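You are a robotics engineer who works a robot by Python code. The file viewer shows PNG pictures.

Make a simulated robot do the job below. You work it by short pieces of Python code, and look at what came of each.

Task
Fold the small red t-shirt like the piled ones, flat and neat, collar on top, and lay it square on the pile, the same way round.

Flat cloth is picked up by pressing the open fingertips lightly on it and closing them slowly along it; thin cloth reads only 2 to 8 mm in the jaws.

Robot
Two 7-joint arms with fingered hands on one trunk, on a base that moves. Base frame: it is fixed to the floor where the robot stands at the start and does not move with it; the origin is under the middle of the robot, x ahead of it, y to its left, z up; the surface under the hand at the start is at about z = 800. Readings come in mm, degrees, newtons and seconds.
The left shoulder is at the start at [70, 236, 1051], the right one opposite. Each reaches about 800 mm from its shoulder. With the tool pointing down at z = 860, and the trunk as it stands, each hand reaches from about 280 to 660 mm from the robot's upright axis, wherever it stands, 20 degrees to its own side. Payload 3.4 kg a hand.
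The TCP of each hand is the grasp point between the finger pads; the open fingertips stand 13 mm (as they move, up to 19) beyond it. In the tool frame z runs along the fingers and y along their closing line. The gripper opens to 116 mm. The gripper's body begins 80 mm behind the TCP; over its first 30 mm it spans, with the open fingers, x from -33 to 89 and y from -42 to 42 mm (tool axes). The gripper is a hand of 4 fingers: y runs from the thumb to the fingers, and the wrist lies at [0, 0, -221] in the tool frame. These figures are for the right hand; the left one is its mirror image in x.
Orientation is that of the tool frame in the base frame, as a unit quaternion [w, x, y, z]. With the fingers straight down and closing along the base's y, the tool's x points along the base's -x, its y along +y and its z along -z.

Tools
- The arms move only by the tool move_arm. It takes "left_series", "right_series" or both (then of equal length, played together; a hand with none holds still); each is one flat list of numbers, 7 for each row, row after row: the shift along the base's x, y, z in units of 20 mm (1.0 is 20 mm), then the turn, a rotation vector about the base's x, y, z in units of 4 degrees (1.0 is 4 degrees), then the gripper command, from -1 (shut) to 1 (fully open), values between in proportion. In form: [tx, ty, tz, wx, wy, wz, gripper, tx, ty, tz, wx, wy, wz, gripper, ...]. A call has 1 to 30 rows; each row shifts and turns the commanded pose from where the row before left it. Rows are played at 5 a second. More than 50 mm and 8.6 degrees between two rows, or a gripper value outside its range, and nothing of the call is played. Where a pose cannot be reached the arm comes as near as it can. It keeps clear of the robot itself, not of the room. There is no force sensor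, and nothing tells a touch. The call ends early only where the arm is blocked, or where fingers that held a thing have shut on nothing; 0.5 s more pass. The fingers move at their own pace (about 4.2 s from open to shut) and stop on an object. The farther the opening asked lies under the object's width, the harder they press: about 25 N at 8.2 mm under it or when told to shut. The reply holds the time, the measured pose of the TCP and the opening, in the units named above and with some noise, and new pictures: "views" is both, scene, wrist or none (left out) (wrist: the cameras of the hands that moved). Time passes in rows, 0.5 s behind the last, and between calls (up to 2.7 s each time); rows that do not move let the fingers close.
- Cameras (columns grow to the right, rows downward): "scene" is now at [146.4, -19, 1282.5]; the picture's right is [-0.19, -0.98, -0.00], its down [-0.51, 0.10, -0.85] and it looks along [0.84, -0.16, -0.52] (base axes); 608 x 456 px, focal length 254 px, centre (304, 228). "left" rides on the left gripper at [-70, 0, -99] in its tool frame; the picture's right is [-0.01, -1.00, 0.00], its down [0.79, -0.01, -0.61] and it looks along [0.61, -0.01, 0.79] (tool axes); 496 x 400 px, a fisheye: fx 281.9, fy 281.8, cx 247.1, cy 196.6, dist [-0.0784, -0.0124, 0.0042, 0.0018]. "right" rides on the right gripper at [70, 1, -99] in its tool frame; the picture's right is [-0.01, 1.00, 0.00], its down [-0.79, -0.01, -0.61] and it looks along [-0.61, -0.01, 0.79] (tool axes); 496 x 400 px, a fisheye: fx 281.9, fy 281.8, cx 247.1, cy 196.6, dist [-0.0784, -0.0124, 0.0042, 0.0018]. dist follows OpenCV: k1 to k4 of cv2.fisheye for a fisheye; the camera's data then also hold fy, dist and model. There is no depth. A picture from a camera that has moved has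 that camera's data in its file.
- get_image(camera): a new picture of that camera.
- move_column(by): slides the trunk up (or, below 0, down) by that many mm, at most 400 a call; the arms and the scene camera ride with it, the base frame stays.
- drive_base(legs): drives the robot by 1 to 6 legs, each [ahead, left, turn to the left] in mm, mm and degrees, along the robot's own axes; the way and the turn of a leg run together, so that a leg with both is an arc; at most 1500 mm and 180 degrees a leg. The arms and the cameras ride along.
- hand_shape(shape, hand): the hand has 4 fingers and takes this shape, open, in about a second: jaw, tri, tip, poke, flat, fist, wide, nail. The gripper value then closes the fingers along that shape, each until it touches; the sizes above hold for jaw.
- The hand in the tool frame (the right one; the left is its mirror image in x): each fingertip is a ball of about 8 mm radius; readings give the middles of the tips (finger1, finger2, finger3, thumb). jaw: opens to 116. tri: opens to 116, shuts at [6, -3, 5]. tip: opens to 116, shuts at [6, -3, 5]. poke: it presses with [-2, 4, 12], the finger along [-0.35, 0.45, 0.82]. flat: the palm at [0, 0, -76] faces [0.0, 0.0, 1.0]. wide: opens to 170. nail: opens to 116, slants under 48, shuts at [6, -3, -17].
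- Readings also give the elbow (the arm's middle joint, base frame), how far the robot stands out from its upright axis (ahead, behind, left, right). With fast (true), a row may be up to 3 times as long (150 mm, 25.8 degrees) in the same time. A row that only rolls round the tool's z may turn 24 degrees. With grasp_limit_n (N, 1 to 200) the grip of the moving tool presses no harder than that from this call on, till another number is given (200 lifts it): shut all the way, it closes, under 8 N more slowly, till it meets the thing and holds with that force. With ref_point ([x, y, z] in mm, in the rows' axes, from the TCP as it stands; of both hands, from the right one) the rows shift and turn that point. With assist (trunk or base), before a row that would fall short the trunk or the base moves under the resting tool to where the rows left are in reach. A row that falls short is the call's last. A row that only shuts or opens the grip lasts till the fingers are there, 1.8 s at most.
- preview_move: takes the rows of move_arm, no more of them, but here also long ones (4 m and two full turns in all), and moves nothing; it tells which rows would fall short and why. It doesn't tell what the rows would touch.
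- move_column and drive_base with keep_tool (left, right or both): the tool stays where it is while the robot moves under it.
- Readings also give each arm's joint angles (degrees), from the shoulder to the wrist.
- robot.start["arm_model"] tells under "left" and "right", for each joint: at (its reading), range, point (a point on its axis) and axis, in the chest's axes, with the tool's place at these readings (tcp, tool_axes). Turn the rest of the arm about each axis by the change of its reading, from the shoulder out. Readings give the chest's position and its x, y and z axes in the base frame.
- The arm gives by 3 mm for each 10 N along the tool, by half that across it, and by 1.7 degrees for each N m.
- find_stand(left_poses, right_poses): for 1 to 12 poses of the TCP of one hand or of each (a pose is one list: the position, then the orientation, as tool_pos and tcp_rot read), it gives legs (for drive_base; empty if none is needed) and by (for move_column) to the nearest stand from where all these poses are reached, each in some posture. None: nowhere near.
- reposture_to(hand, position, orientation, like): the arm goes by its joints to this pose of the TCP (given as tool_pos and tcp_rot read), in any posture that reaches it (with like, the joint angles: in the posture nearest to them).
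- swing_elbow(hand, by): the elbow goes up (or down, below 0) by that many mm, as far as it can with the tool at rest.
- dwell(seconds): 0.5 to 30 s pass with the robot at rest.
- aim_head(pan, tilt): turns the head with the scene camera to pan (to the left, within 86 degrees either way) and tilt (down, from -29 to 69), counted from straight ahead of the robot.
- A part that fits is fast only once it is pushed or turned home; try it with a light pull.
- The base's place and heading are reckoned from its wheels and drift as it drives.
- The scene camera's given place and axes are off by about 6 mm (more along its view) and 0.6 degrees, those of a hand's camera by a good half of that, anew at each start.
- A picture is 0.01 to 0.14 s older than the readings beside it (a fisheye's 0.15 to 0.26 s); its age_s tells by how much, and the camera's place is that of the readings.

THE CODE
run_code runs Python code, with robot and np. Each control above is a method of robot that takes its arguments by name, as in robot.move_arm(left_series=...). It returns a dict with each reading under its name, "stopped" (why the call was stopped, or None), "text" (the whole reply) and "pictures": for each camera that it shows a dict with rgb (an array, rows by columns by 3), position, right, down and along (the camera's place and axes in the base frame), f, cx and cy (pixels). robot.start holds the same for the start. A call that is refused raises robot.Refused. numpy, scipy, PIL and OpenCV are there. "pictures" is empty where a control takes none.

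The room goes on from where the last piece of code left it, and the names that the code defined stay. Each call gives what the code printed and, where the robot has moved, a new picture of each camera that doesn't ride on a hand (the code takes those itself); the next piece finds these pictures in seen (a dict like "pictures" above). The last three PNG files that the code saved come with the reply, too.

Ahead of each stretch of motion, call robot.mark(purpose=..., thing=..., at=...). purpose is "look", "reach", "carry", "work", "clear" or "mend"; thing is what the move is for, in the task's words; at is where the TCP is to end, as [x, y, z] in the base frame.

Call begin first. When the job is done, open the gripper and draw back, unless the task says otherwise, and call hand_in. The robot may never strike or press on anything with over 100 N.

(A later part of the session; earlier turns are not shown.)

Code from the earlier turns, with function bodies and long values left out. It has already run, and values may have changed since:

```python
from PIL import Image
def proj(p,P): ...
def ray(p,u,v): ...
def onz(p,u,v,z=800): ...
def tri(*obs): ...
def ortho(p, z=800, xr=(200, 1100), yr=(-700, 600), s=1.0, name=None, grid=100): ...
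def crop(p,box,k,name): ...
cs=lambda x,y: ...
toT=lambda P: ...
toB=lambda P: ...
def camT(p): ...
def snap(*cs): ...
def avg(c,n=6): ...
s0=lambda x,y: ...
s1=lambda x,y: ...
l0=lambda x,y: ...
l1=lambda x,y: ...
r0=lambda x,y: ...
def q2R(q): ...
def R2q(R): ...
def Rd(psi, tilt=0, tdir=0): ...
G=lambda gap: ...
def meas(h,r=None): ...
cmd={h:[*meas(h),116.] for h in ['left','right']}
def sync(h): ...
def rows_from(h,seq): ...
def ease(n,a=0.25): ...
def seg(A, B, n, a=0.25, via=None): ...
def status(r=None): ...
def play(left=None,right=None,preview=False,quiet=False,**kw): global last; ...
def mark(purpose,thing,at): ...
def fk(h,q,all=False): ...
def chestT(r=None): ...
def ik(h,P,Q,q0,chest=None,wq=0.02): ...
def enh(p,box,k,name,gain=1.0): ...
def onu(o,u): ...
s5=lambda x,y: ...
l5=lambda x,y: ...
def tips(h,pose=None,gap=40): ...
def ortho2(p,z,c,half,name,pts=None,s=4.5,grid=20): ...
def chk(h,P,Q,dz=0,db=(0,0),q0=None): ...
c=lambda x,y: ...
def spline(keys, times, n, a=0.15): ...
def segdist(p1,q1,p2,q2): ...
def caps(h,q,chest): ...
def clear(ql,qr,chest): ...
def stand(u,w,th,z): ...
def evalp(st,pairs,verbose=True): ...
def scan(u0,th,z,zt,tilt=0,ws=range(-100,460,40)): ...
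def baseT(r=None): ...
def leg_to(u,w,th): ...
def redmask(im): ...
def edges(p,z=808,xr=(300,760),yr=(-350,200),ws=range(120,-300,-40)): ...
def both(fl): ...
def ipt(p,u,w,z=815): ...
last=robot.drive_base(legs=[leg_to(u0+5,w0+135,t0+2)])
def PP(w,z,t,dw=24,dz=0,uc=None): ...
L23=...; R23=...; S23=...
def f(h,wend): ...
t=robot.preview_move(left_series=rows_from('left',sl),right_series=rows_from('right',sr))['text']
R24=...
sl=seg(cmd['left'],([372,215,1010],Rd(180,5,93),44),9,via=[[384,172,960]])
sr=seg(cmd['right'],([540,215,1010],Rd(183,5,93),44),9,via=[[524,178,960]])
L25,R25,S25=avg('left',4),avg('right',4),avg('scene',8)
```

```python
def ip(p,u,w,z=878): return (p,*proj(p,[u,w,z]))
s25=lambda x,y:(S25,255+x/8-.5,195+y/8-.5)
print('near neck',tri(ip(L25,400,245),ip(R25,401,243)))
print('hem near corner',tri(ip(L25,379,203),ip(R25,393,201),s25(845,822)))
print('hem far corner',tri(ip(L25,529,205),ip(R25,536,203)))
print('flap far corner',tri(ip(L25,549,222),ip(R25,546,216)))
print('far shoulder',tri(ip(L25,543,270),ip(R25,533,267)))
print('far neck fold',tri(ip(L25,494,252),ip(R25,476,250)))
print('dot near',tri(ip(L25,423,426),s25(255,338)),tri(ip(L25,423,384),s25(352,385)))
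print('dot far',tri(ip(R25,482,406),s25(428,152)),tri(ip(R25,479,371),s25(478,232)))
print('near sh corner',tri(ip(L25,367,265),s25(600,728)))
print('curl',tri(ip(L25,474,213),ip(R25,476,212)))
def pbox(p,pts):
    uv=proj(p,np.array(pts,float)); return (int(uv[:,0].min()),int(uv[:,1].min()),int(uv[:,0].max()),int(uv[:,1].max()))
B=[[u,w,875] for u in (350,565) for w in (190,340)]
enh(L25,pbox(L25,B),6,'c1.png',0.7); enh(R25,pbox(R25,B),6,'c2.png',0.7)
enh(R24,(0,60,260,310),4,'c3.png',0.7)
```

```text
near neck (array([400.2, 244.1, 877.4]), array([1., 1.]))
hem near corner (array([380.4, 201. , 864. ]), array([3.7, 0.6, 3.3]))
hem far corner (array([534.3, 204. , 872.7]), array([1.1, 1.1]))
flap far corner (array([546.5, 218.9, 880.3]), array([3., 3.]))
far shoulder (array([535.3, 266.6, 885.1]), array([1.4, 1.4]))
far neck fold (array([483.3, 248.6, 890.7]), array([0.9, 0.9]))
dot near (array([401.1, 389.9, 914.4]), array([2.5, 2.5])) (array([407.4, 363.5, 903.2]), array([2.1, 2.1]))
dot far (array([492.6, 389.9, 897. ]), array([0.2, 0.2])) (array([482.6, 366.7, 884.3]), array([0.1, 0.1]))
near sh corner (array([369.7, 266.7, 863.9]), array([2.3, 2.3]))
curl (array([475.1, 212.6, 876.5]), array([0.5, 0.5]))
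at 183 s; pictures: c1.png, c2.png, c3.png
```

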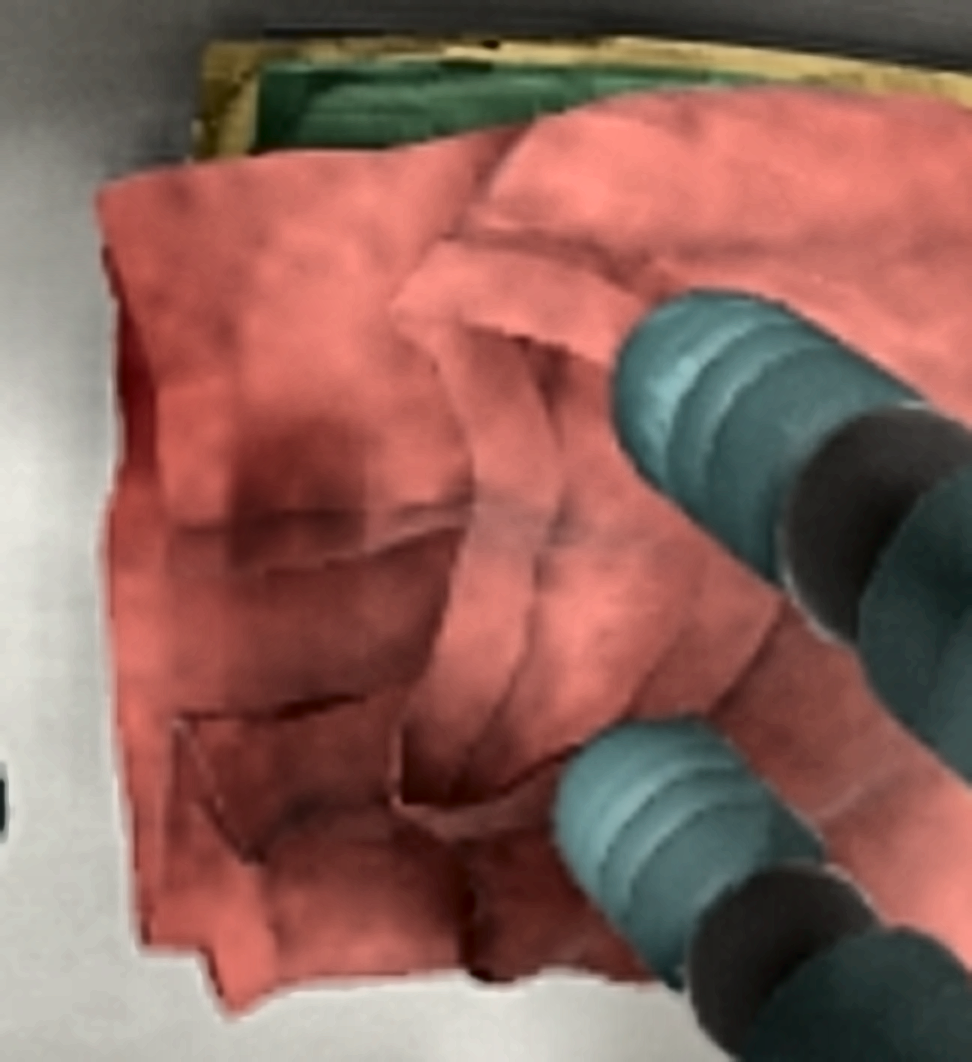

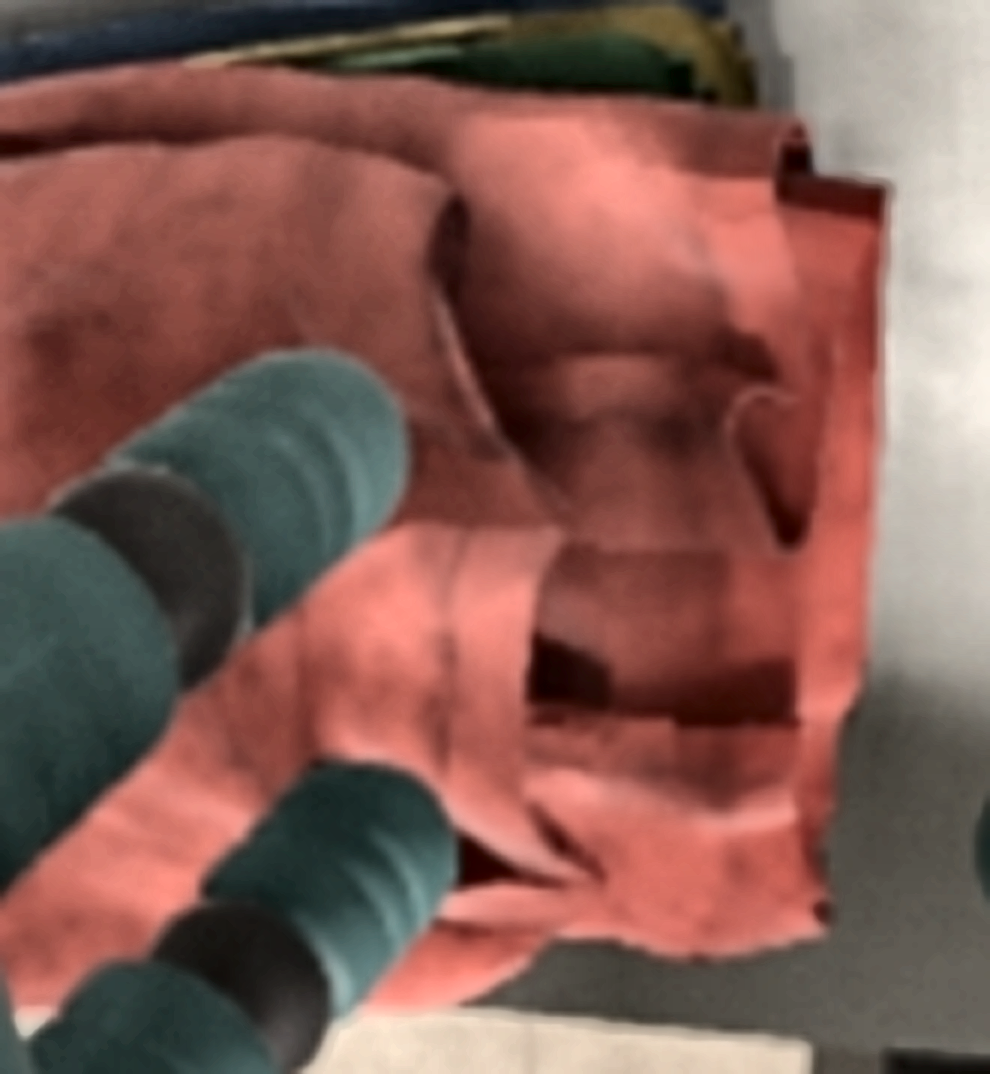

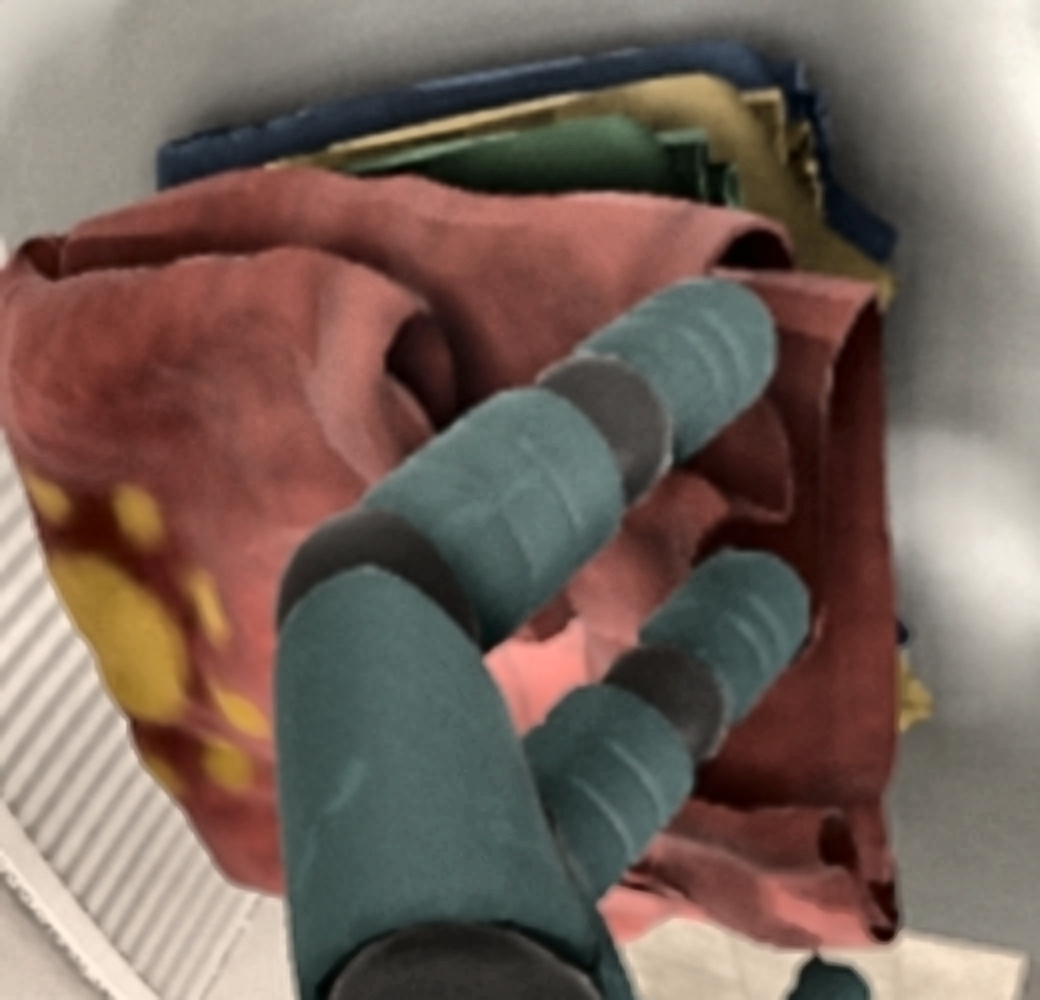

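```python
def tcp_for(h,P,Q): return np.asarray(P,float)-Q.apply([19 if h=='left' else -19,0,5])
QL=Rd(162,18,-18); QR=Rd(193,18,13)
mark('mend','folded red t-shirt, draw the collar end level with the hem',[450,235,885])
sl=seg(cmd['left'],(tcp_for('left',[393,269,915],QL),QL,40),9); sr=seg(cmd['right'],(tcp_for('right',[499,275,920],QR),QR,40),9)
t=robot.preview_move(left_series=rows_from('left',sl),right_series=rows_from('right',sr))['text'];print(t[:400])
if 'every row' in t:
    play(sl,sr)
    L26,R26=avg('left',4),avg('right',4)
    allt=np.r_[tips('left'),tips('right')]
    ortho2(L26,877,(420,260),90,'o1.png',allt,s=5);ortho2(R26,882,(480,260),90,'o2.png',allt,s=5)
    enh(R26,(0,0,496,400),2,'c2.png',0.6)
```

```text
every row is in reach
left fingertips at the last pose, as now bent (base frame): [[527.0, 80.0, 904.0], [556.0, 58.0, 915.0], [593.0, 105.0, 915.0], [564.0, 126.0, 904.0]]
right fingertips at the last pose, as now bent (base frame): [[708.0, 17.0, 932.0], [672.0, 21.0, 921.0], [679.0, 81.0, 922.0], [715.0, 77.0, 932.0]]
t 185.2 stopped None base [185.1, 73.7, 7.1] chest [  29.  129. 1157.]
left [373.9 274.4 913.8] cmd [374.3 275.1 913.9] rot err 0.3 gap 38.9 j [101.0, 23.0, -105.2, 120.9, -102.1, 64.9, 146.6] elb [ 176.  559. 1200.]
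right [514.3 277.9 930.7] cmd [515.1 278.7 930.6] rot err 0.2 gap 39.8 j [106.8, 27.8, -111.1, 104.2, -97.4, 73.7, 1.5] elb [ 462.  -33. 1221.]
at 185 s; pictures: scene, o1.png, o2.png, c2.png
```

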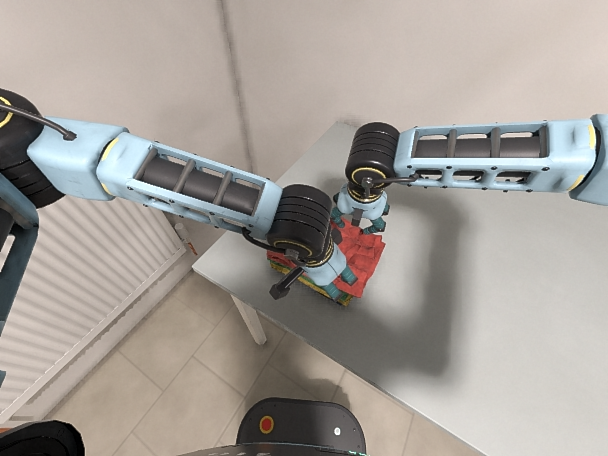

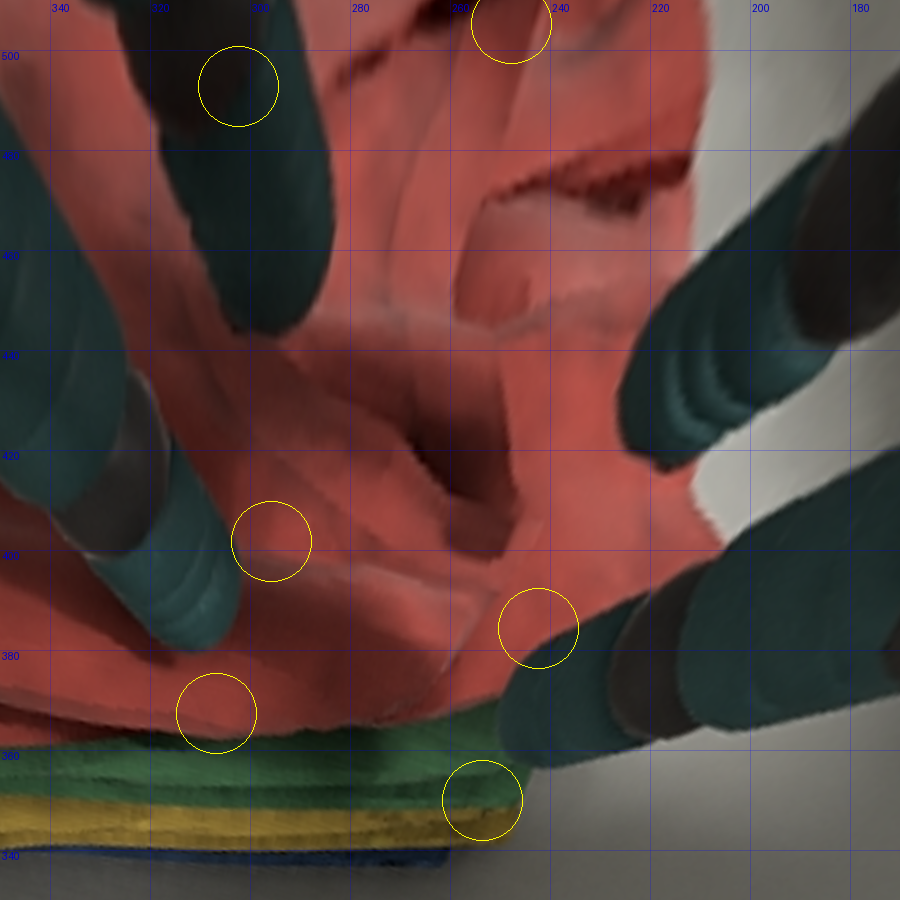

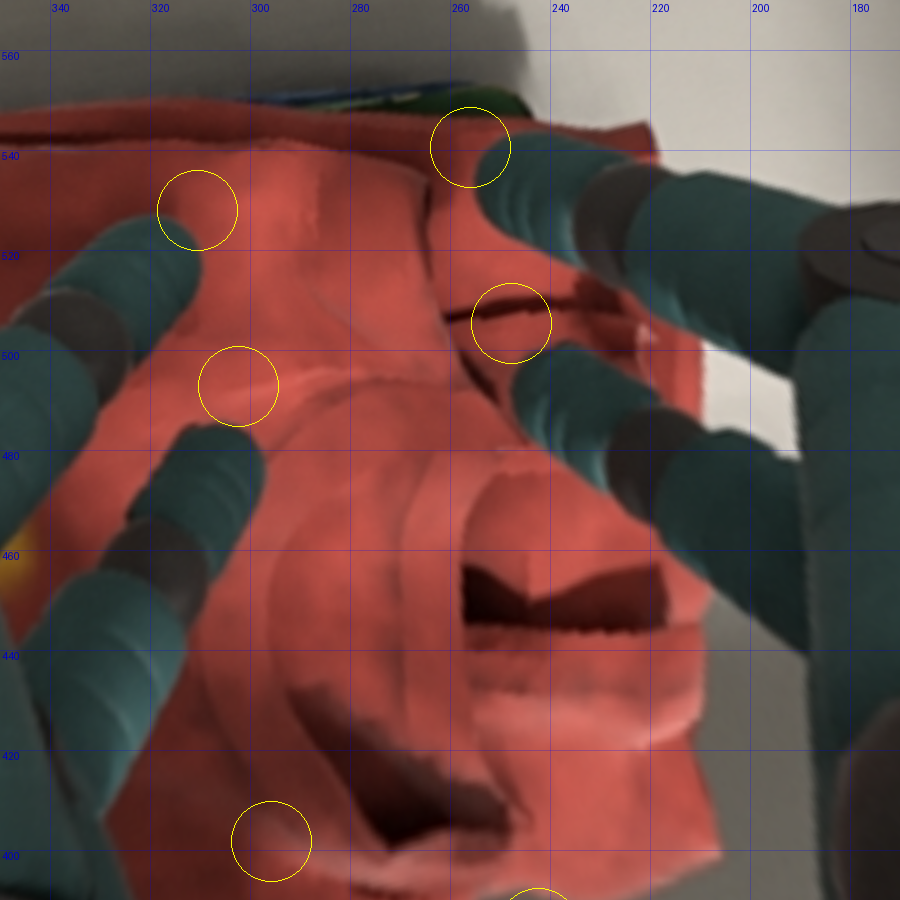

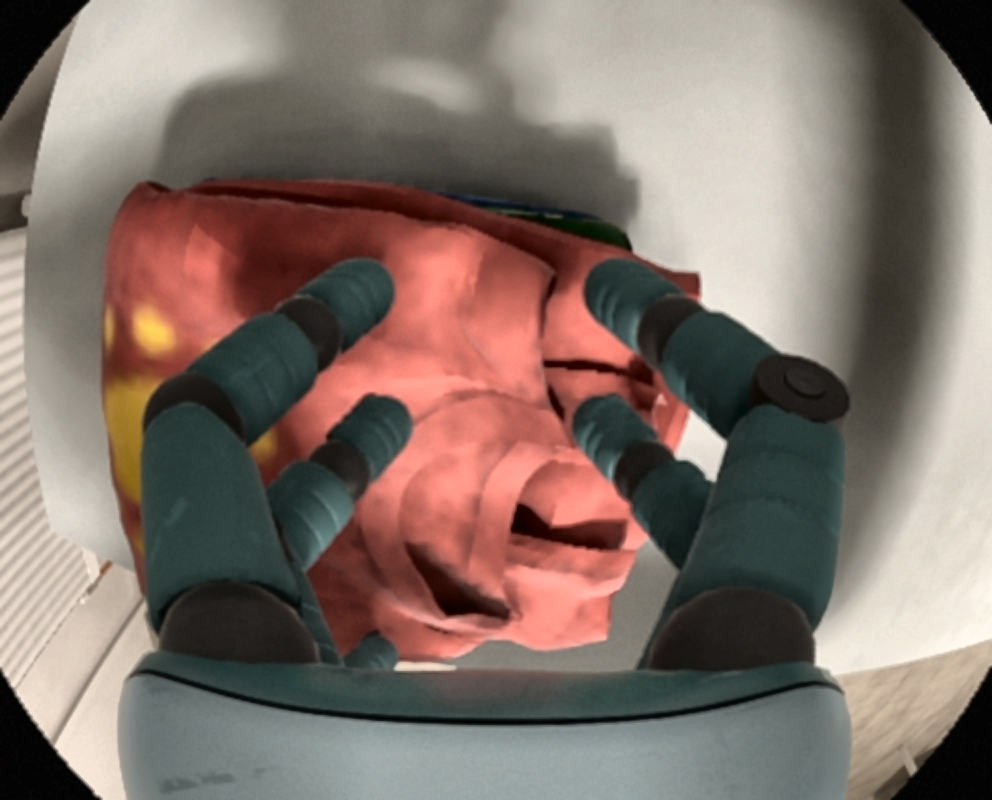

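```python
sync('left');sync('right')
QL=Rd(170,12,-10); QR=Rd(193,13,13)
gl=(tcp_for('left',[389,270,877],QL),QL,40); gr=(tcp_for('right',[500,275,884],QR),QR,40)
sl=seg(cmd['left'],gl,6,a=0.3); sr=seg(cmd['right'],gr,6,a=0.3)
gs=[40,34,28,22,16,10,4,0,0,0,0]
sl+=[(gl[0],gl[1],g) for g in gs]; sr+=[(gr[0],gr[1],g) for g in gs]
t=robot.preview_move(left_series=rows_from('left',sl),right_series=rows_from('right',sr))['text'];print(t[:300])
if 'every row' in t:
    play(sl,sr)
    print(last['left_fingertips'],last['right_fingertips'])
    L27,R27,S27=avg('left',2),avg('right',2),avg('scene',4)
    enh(L27,(0,0,496,400),2,'c1.png',0.5);enh(R27,(0,0,496,400),2,'c2.png',0.5);enh(S27,(255,195,405,315),7,'c3.png',0.4)
```

```text
every row is in reach
left fingertips at the last pose, as now bent (base frame): [[526.0, 78.0, 869.0], [558.0, 60.0, 878.0], [586.0, 108.0, 878.0], [555.0, 127.0, 870.0]]
right fingertips at the last pose, as now bent (base frame): [[711.0, 19.0, 894.0], [675.0, 23.0, 886.0], [681.0, 79.0, 885.0],
t 191.5 stopped None base [185.1, 73.7, 7.1] chest [  29.  129. 1158.]
left [369.9 273.6 878. ] cmd [369.7 273.4 877.9] rot err 0.3 gap 0.0 j [98.0, 17.8, -108.2, 115.7, -101.5, 66.8, 153.6] elb [ 194.  542. 1186.]
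right [517.4 279.  893.6] cmd [516.9 278.9 893.1] rot err 0.2 gap 0.0 j [101.7, 26.8, -111.8, 98.6, -95.4, 71.0, -3.3] elb [ 465.  -25. 1199.]
[[-19.4, 5.9, 5.9], [19.2, 4.3, 6.2], [18.6, -4.6, 5.9], [-19.2, -4.3, 4.9]] [[18.5, 6.1, 6.4], [-18.7, 8.5, 4.1], [-19.3, -7.4, 3.7], [20.0, -2.9, 3.9]]
at 192 s; pictures: scene, c1.png, c2.png, c3.png
```

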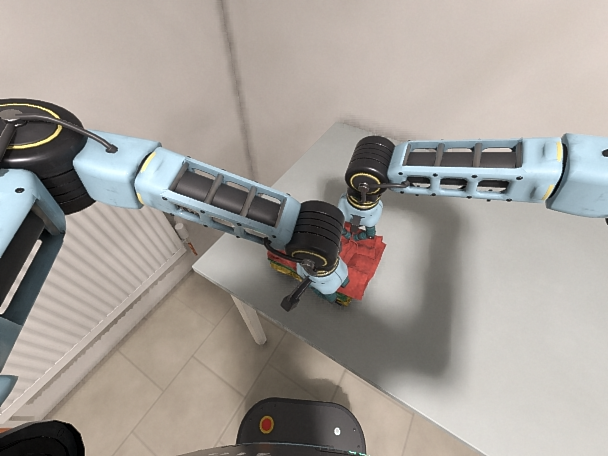

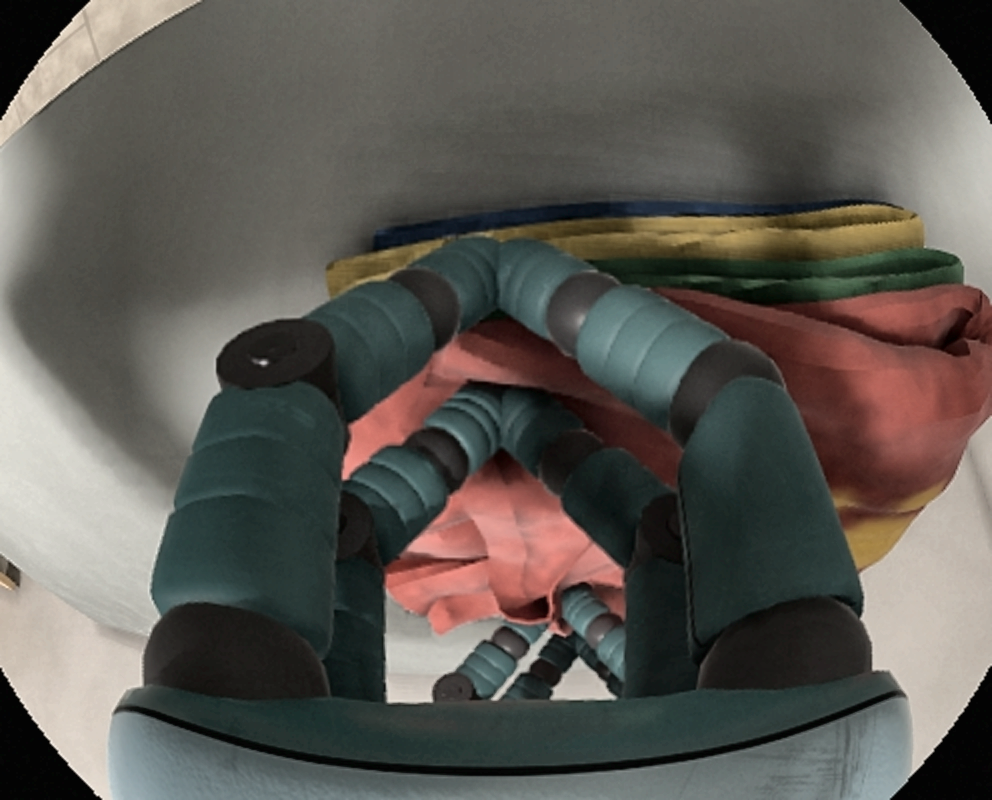

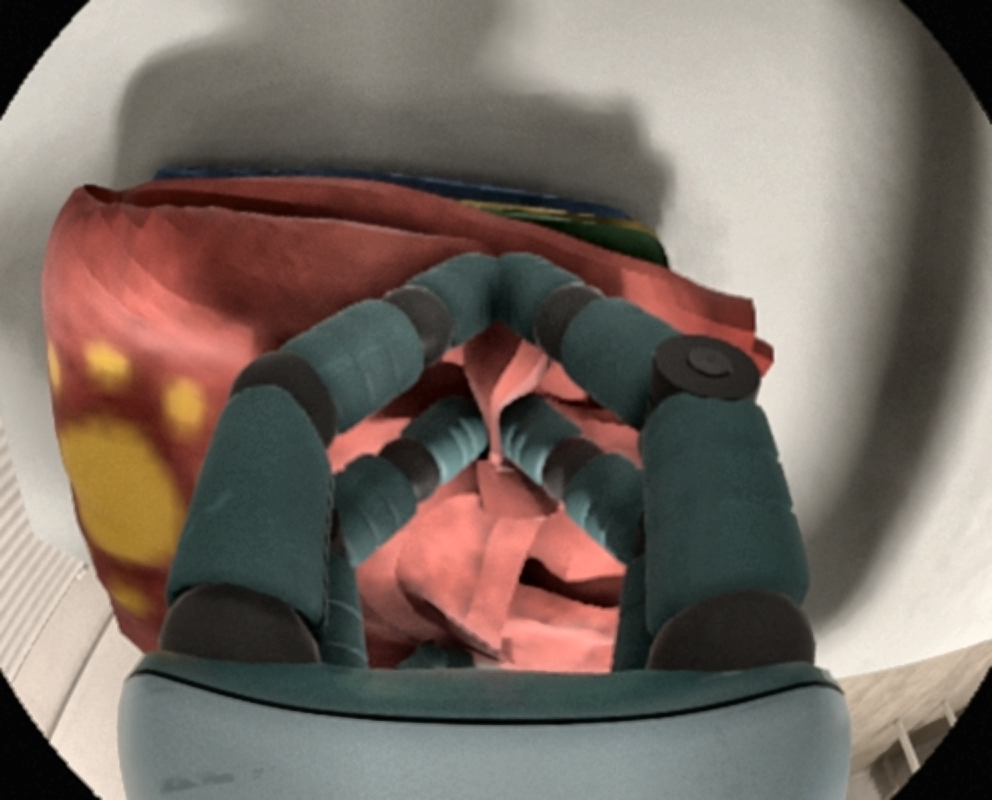

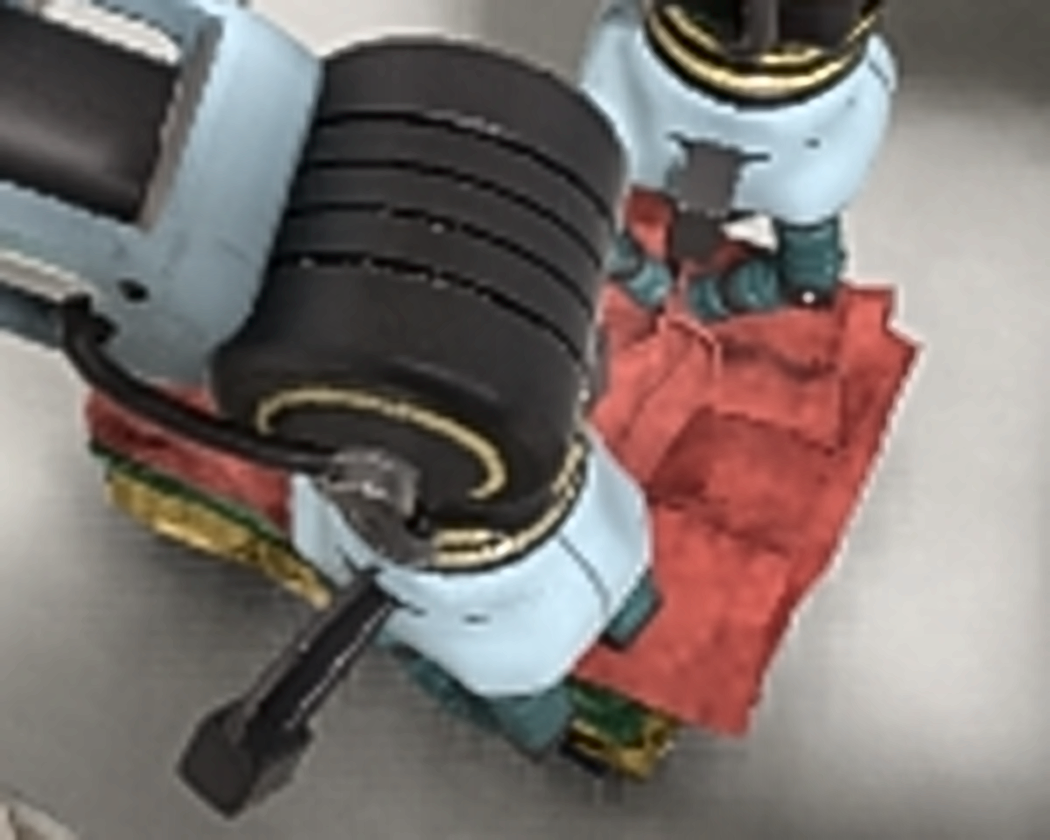

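```python
P0=cmd['left'][0]
gl=(tcp_for('left',[388,269,868],QL),QL,40)
sl=[(P0+[0,0,z],QL,g) for g,z in [(8,3),(16,6),(24,8),(32,8),(40,8),(40,8),(40,7),(40,4)]]
sl+=seg(sl[-1],gl,4,a=0.3)
sl+=[(gl[0],gl[1],g) for g in [40,34,28,22,16,10,4,0,0,0,0]]
play(left=sl)
print(last['left_fingertips'],last['right_fingertips'])
L27,R27=avg('left',2),avg('right',2)
enh(L27,(0,0,496,400),2,'c1.png',0.5);enh(R27,(0,0,496,400),2,'c2.png',0.5)
```

```text
t 201.6 stopped None base [185.1, 73.7, 7.1] chest [  29.  129. 1158.]
left [369.  272.7 869.6] cmd [368.7 272.4 868.9] rot err 0.3 gap 0.0 j [96.9, 17.4, -108.9, 115.4, -102.9, 66.3, 154.1] elb [ 195.  541. 1181.]
right [517.4 279.  893.6] cmd [516.9 278.9 893.1] rot err 0.2 gap 0.0 j [101.7, 26.8, -111.8, 98.6, -95.4, 71.0, -3.3] elb [ 465.  -25. 1199.]
[[-19.2, 4.2, 6.0], [18.4, 5.0, 5.7], [18.9, -4.3, 6.0], [-18.6, -4.0, 5.0]] [[18.5, 6.1, 6.4], [-18.7, 8.5, 4.1], [-19.3, -7.4, 3.7], [20.0, -2.9, 3.9]]
at 202 s; pictures: scene, c1.png, c2.png
```

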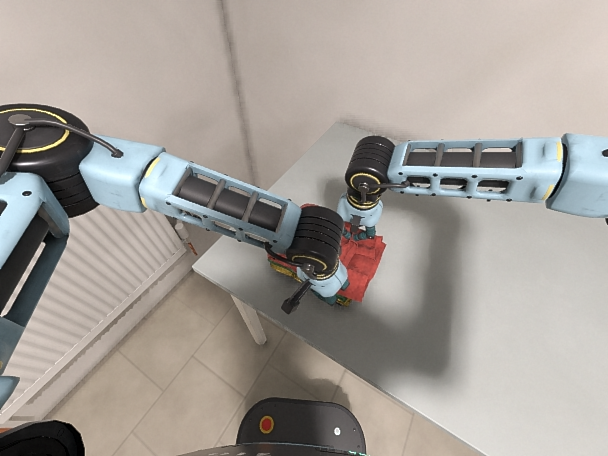

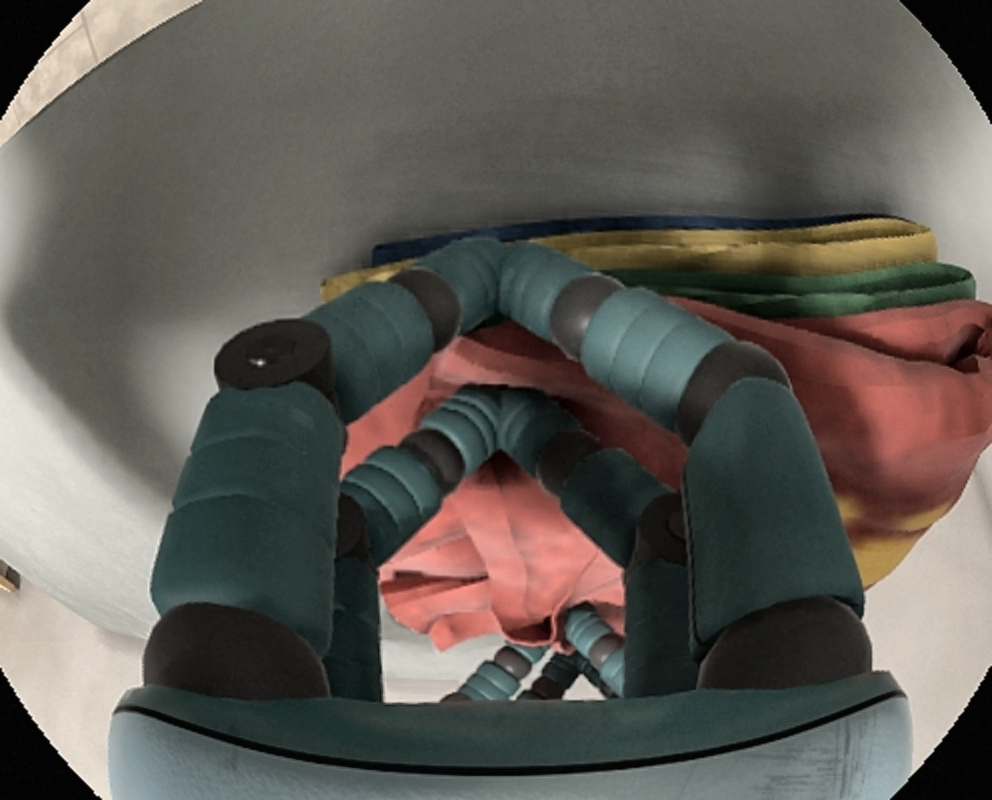

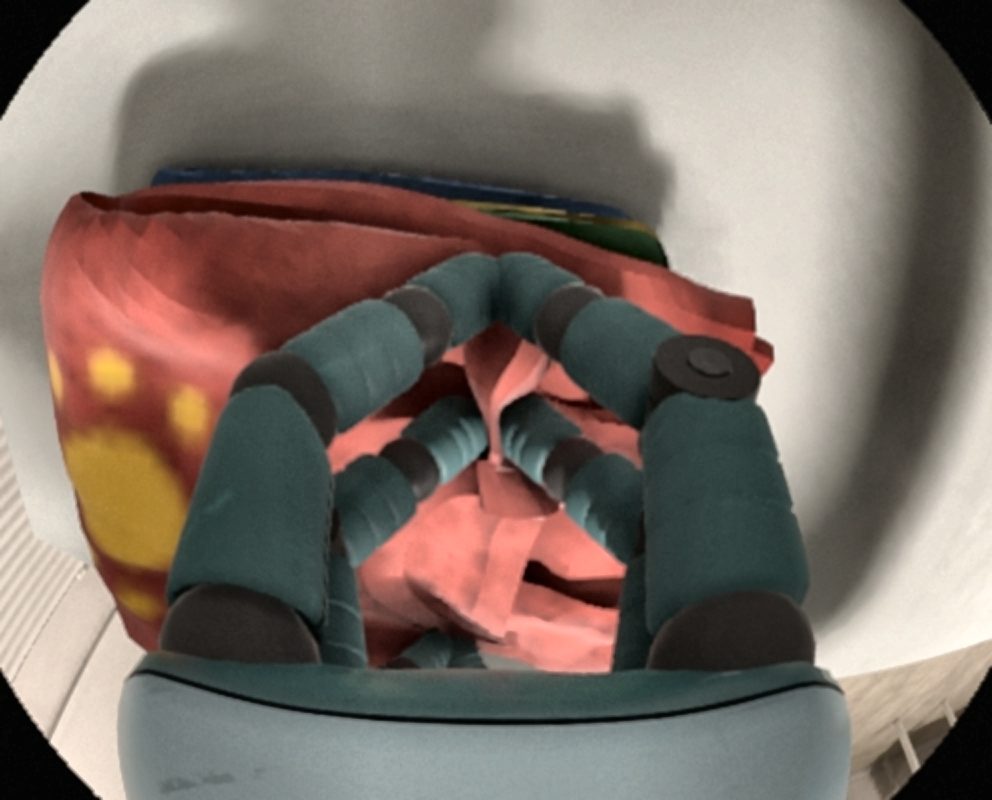

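```python
print(status())
print(cmd)
```

```text
t 201.6 stopped None base [185.1, 73.7, 7.1] chest [  29.  129. 1158.]
left [369.  272.7 869.6] cmd [368.7 272.4 868.9] rot err 0.3 gap 0.0 j [96.9, 17.4, -108.9, 115.4, -102.9, 66.3, 154.1] elb [ 195.  541. 1181.]
right [517.4 279.  893.6] cmd [516.9 278.9 893.1] rot err 0.2 gap 0.0 j [101.7, 26.8, -111.8, 98.6, -95.4, 71.0, -3.3] elb [ 465.  -25. 1199.]
None
{'left': [array([368.6737753 , 272.40773485, 868.94041588]), Rotation.from_matrix(array([[ 9.63287341e-01, -1.73648178e-01,  2.04753045e-01],
                            [-1.69853548e-01, -9.84807753e-01, -3.61034862e-02],
                            [ 2.07911691e-01,  1.38777878e-17, -9.78147601e-01]])), 0], 'right': [array([516.94261557, 278.91151101, 893.14592036]), Rotation.from_matrix(array([[ 0.94939702,  0.22495105,  0.21918557],
                            [ 0.21918557, -0.97437006,  0.05060298],
                            [ 0.22495105,  0.        , -0.97437006]])), 0]}
at 202 s; pictures: none, as the robot has not moved
```

```python
S=avg('scene',4); L=avg('left',4); R=avg('right',4)
Image.fromarray(S['rgb']).resize((1216,912),Image.BICUBIC).save('s.png')
Image.fromarray(L['rgb']).resize((1240,1000),Image.BICUBIC).save('l.png')
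Image.fromarray(R['rgb']).resize((1240,1000),Image.BICUBIC).save('r.png')
print(S['position'],L['position'],R['position'])
print(last['left_fingertips'],last['right_fingertips'])
```

```text
[ 141.68634875  192.15456949 1357.9       ] [280.03255033 288.19554257 953.2       ] [ 563.02512526  288.89734911 1005.9       ]
[[-19.2, 4.2, 6.0], [18.4, 5.0, 5.7], [18.9, -4.3, 6.0], [-18.6, -4.0, 5.0]] [[18.5, 6.1, 6.4], [-18.7, 8.5, 4.1], [-19.3, -7.4, 3.7], [20.0, -2.9, 3.9]]
at 206 s; pictures: s.png, l.png, r.png
```

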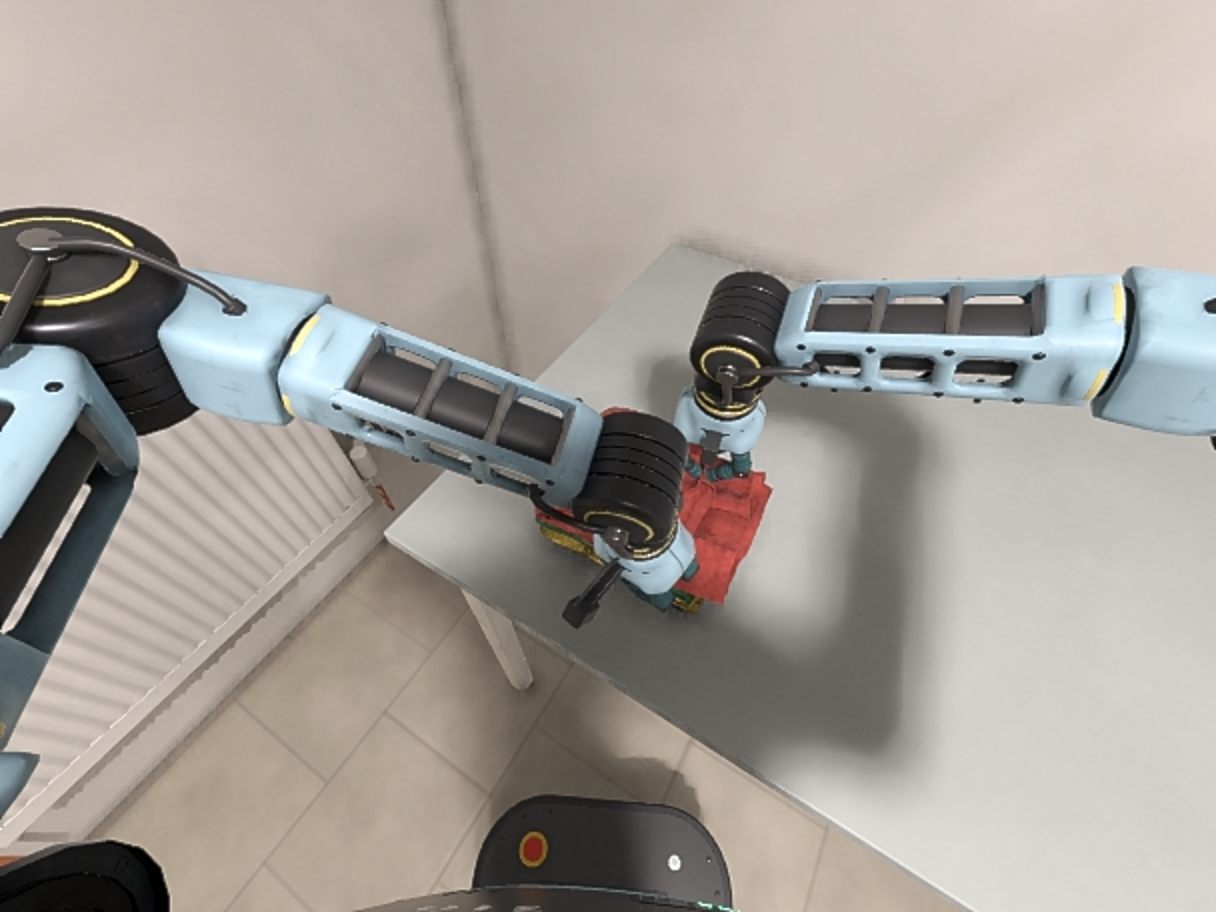

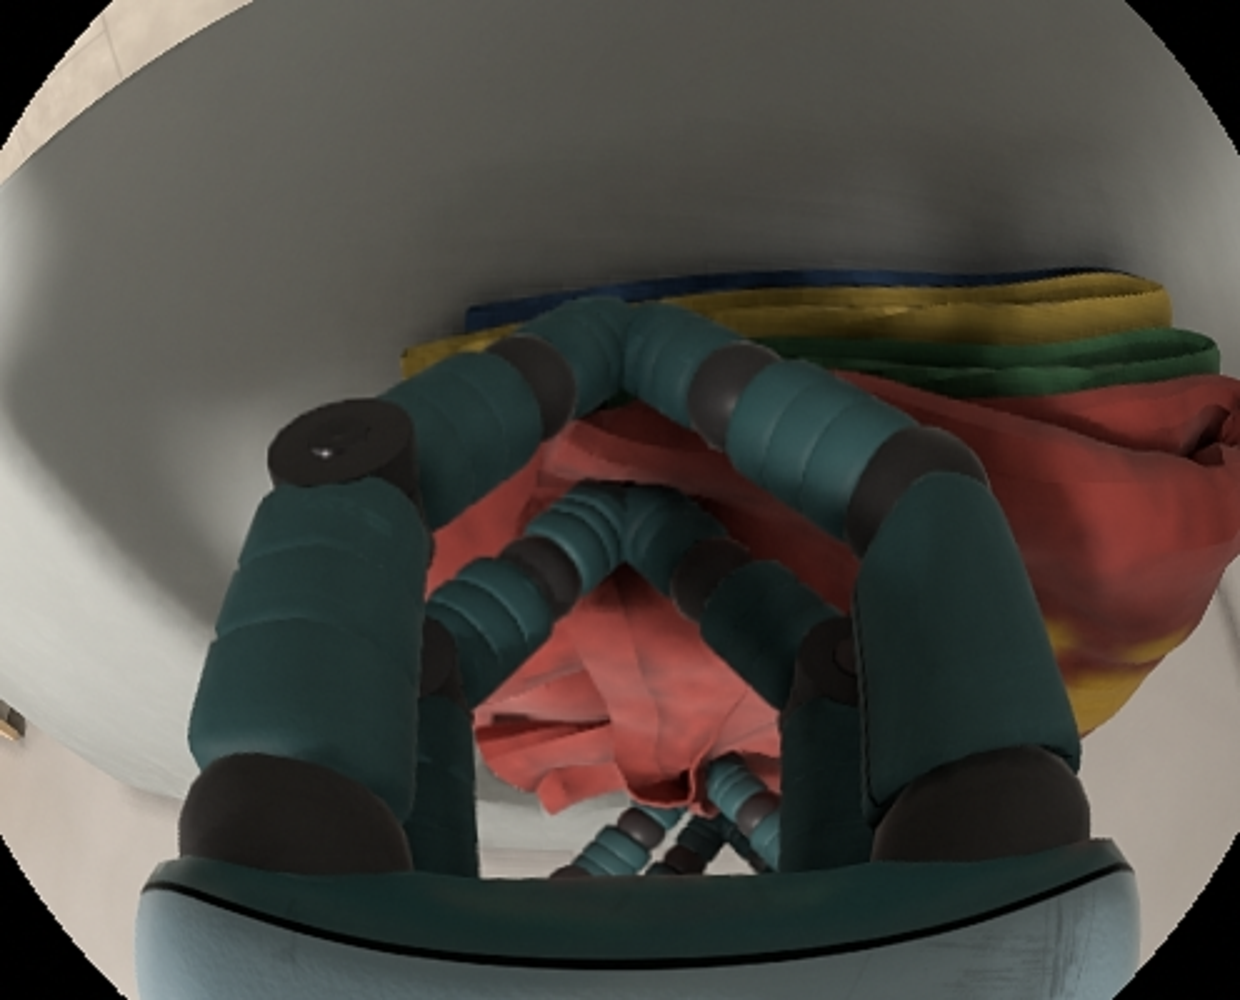

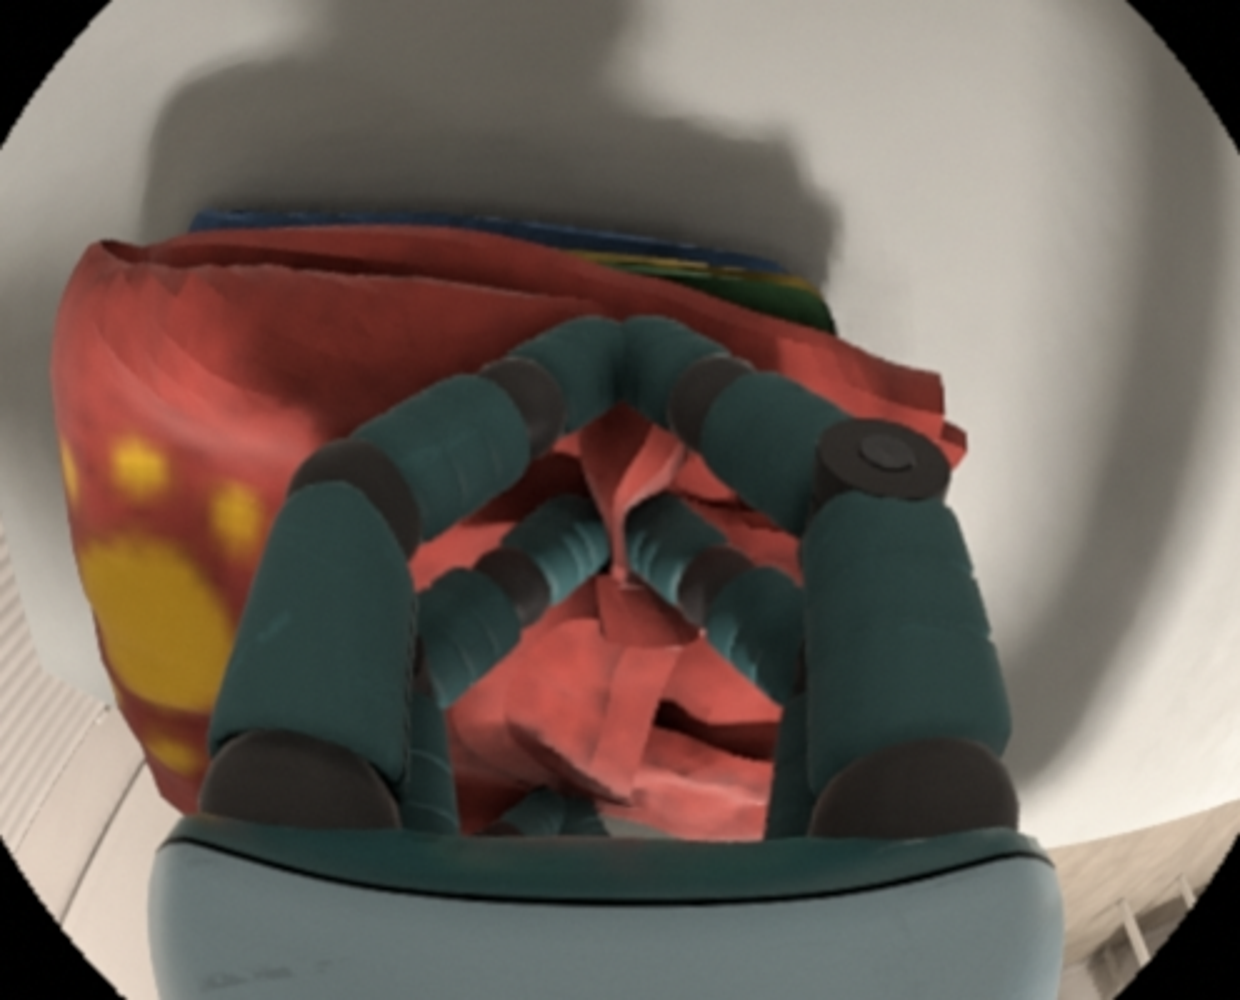

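```python
mark('mend','near shoulder of the red t-shirt',[369,272,862])
P0=cmd['left'][0].copy()
sl=[(P0+[0,0,5],QL,0),(P0+[0,0,10],QL,20),(P0+[0,0,11],QL,46)]+[(P0+[0,0,11],QL,46)]*5
play(left=sl)
L2=avg('left',4); R2=avg('right',4)
enh(L2,(130,100,400,350),4.5,'l.png',0.6)
enh(R2,(130,200,400,350),4.5,'r.png',0.6)
print(last['left_fingertips'],last['right_fingertips'])
```

```text
t 207.3 stopped None base [185.1, 73.7, 7.1] chest [  29.  129. 1158.]
left [369.  272.9 880.1] cmd [368.7 272.4 879.9] rot err 0.3 gap 45.7 j [97.9, 17.9, -107.7, 115.9, -101.4, 67.3, 153.7] elb [ 193.  542. 1186.]
right [517.4 279.  893.6] cmd [516.9 278.9 893.1] rot err 0.2 gap 0.0 j [101.7, 26.8, -111.8, 98.6, -95.4, 71.0, -3.3] elb [ 465.  -25. 1199.]
[[-19.0, 30.9, 4.3], [19.1, 31.0, 3.6], [19.4, -31.1, 5.5], [-18.7, -31.6, 5.0]] [[18.5, 6.1, 6.4], [-18.7, 8.5, 4.1], [-19.3, -7.4, 3.7], [20.0, -2.9, 3.9]]
at 207 s; pictures: scene, l.png, r.png
```

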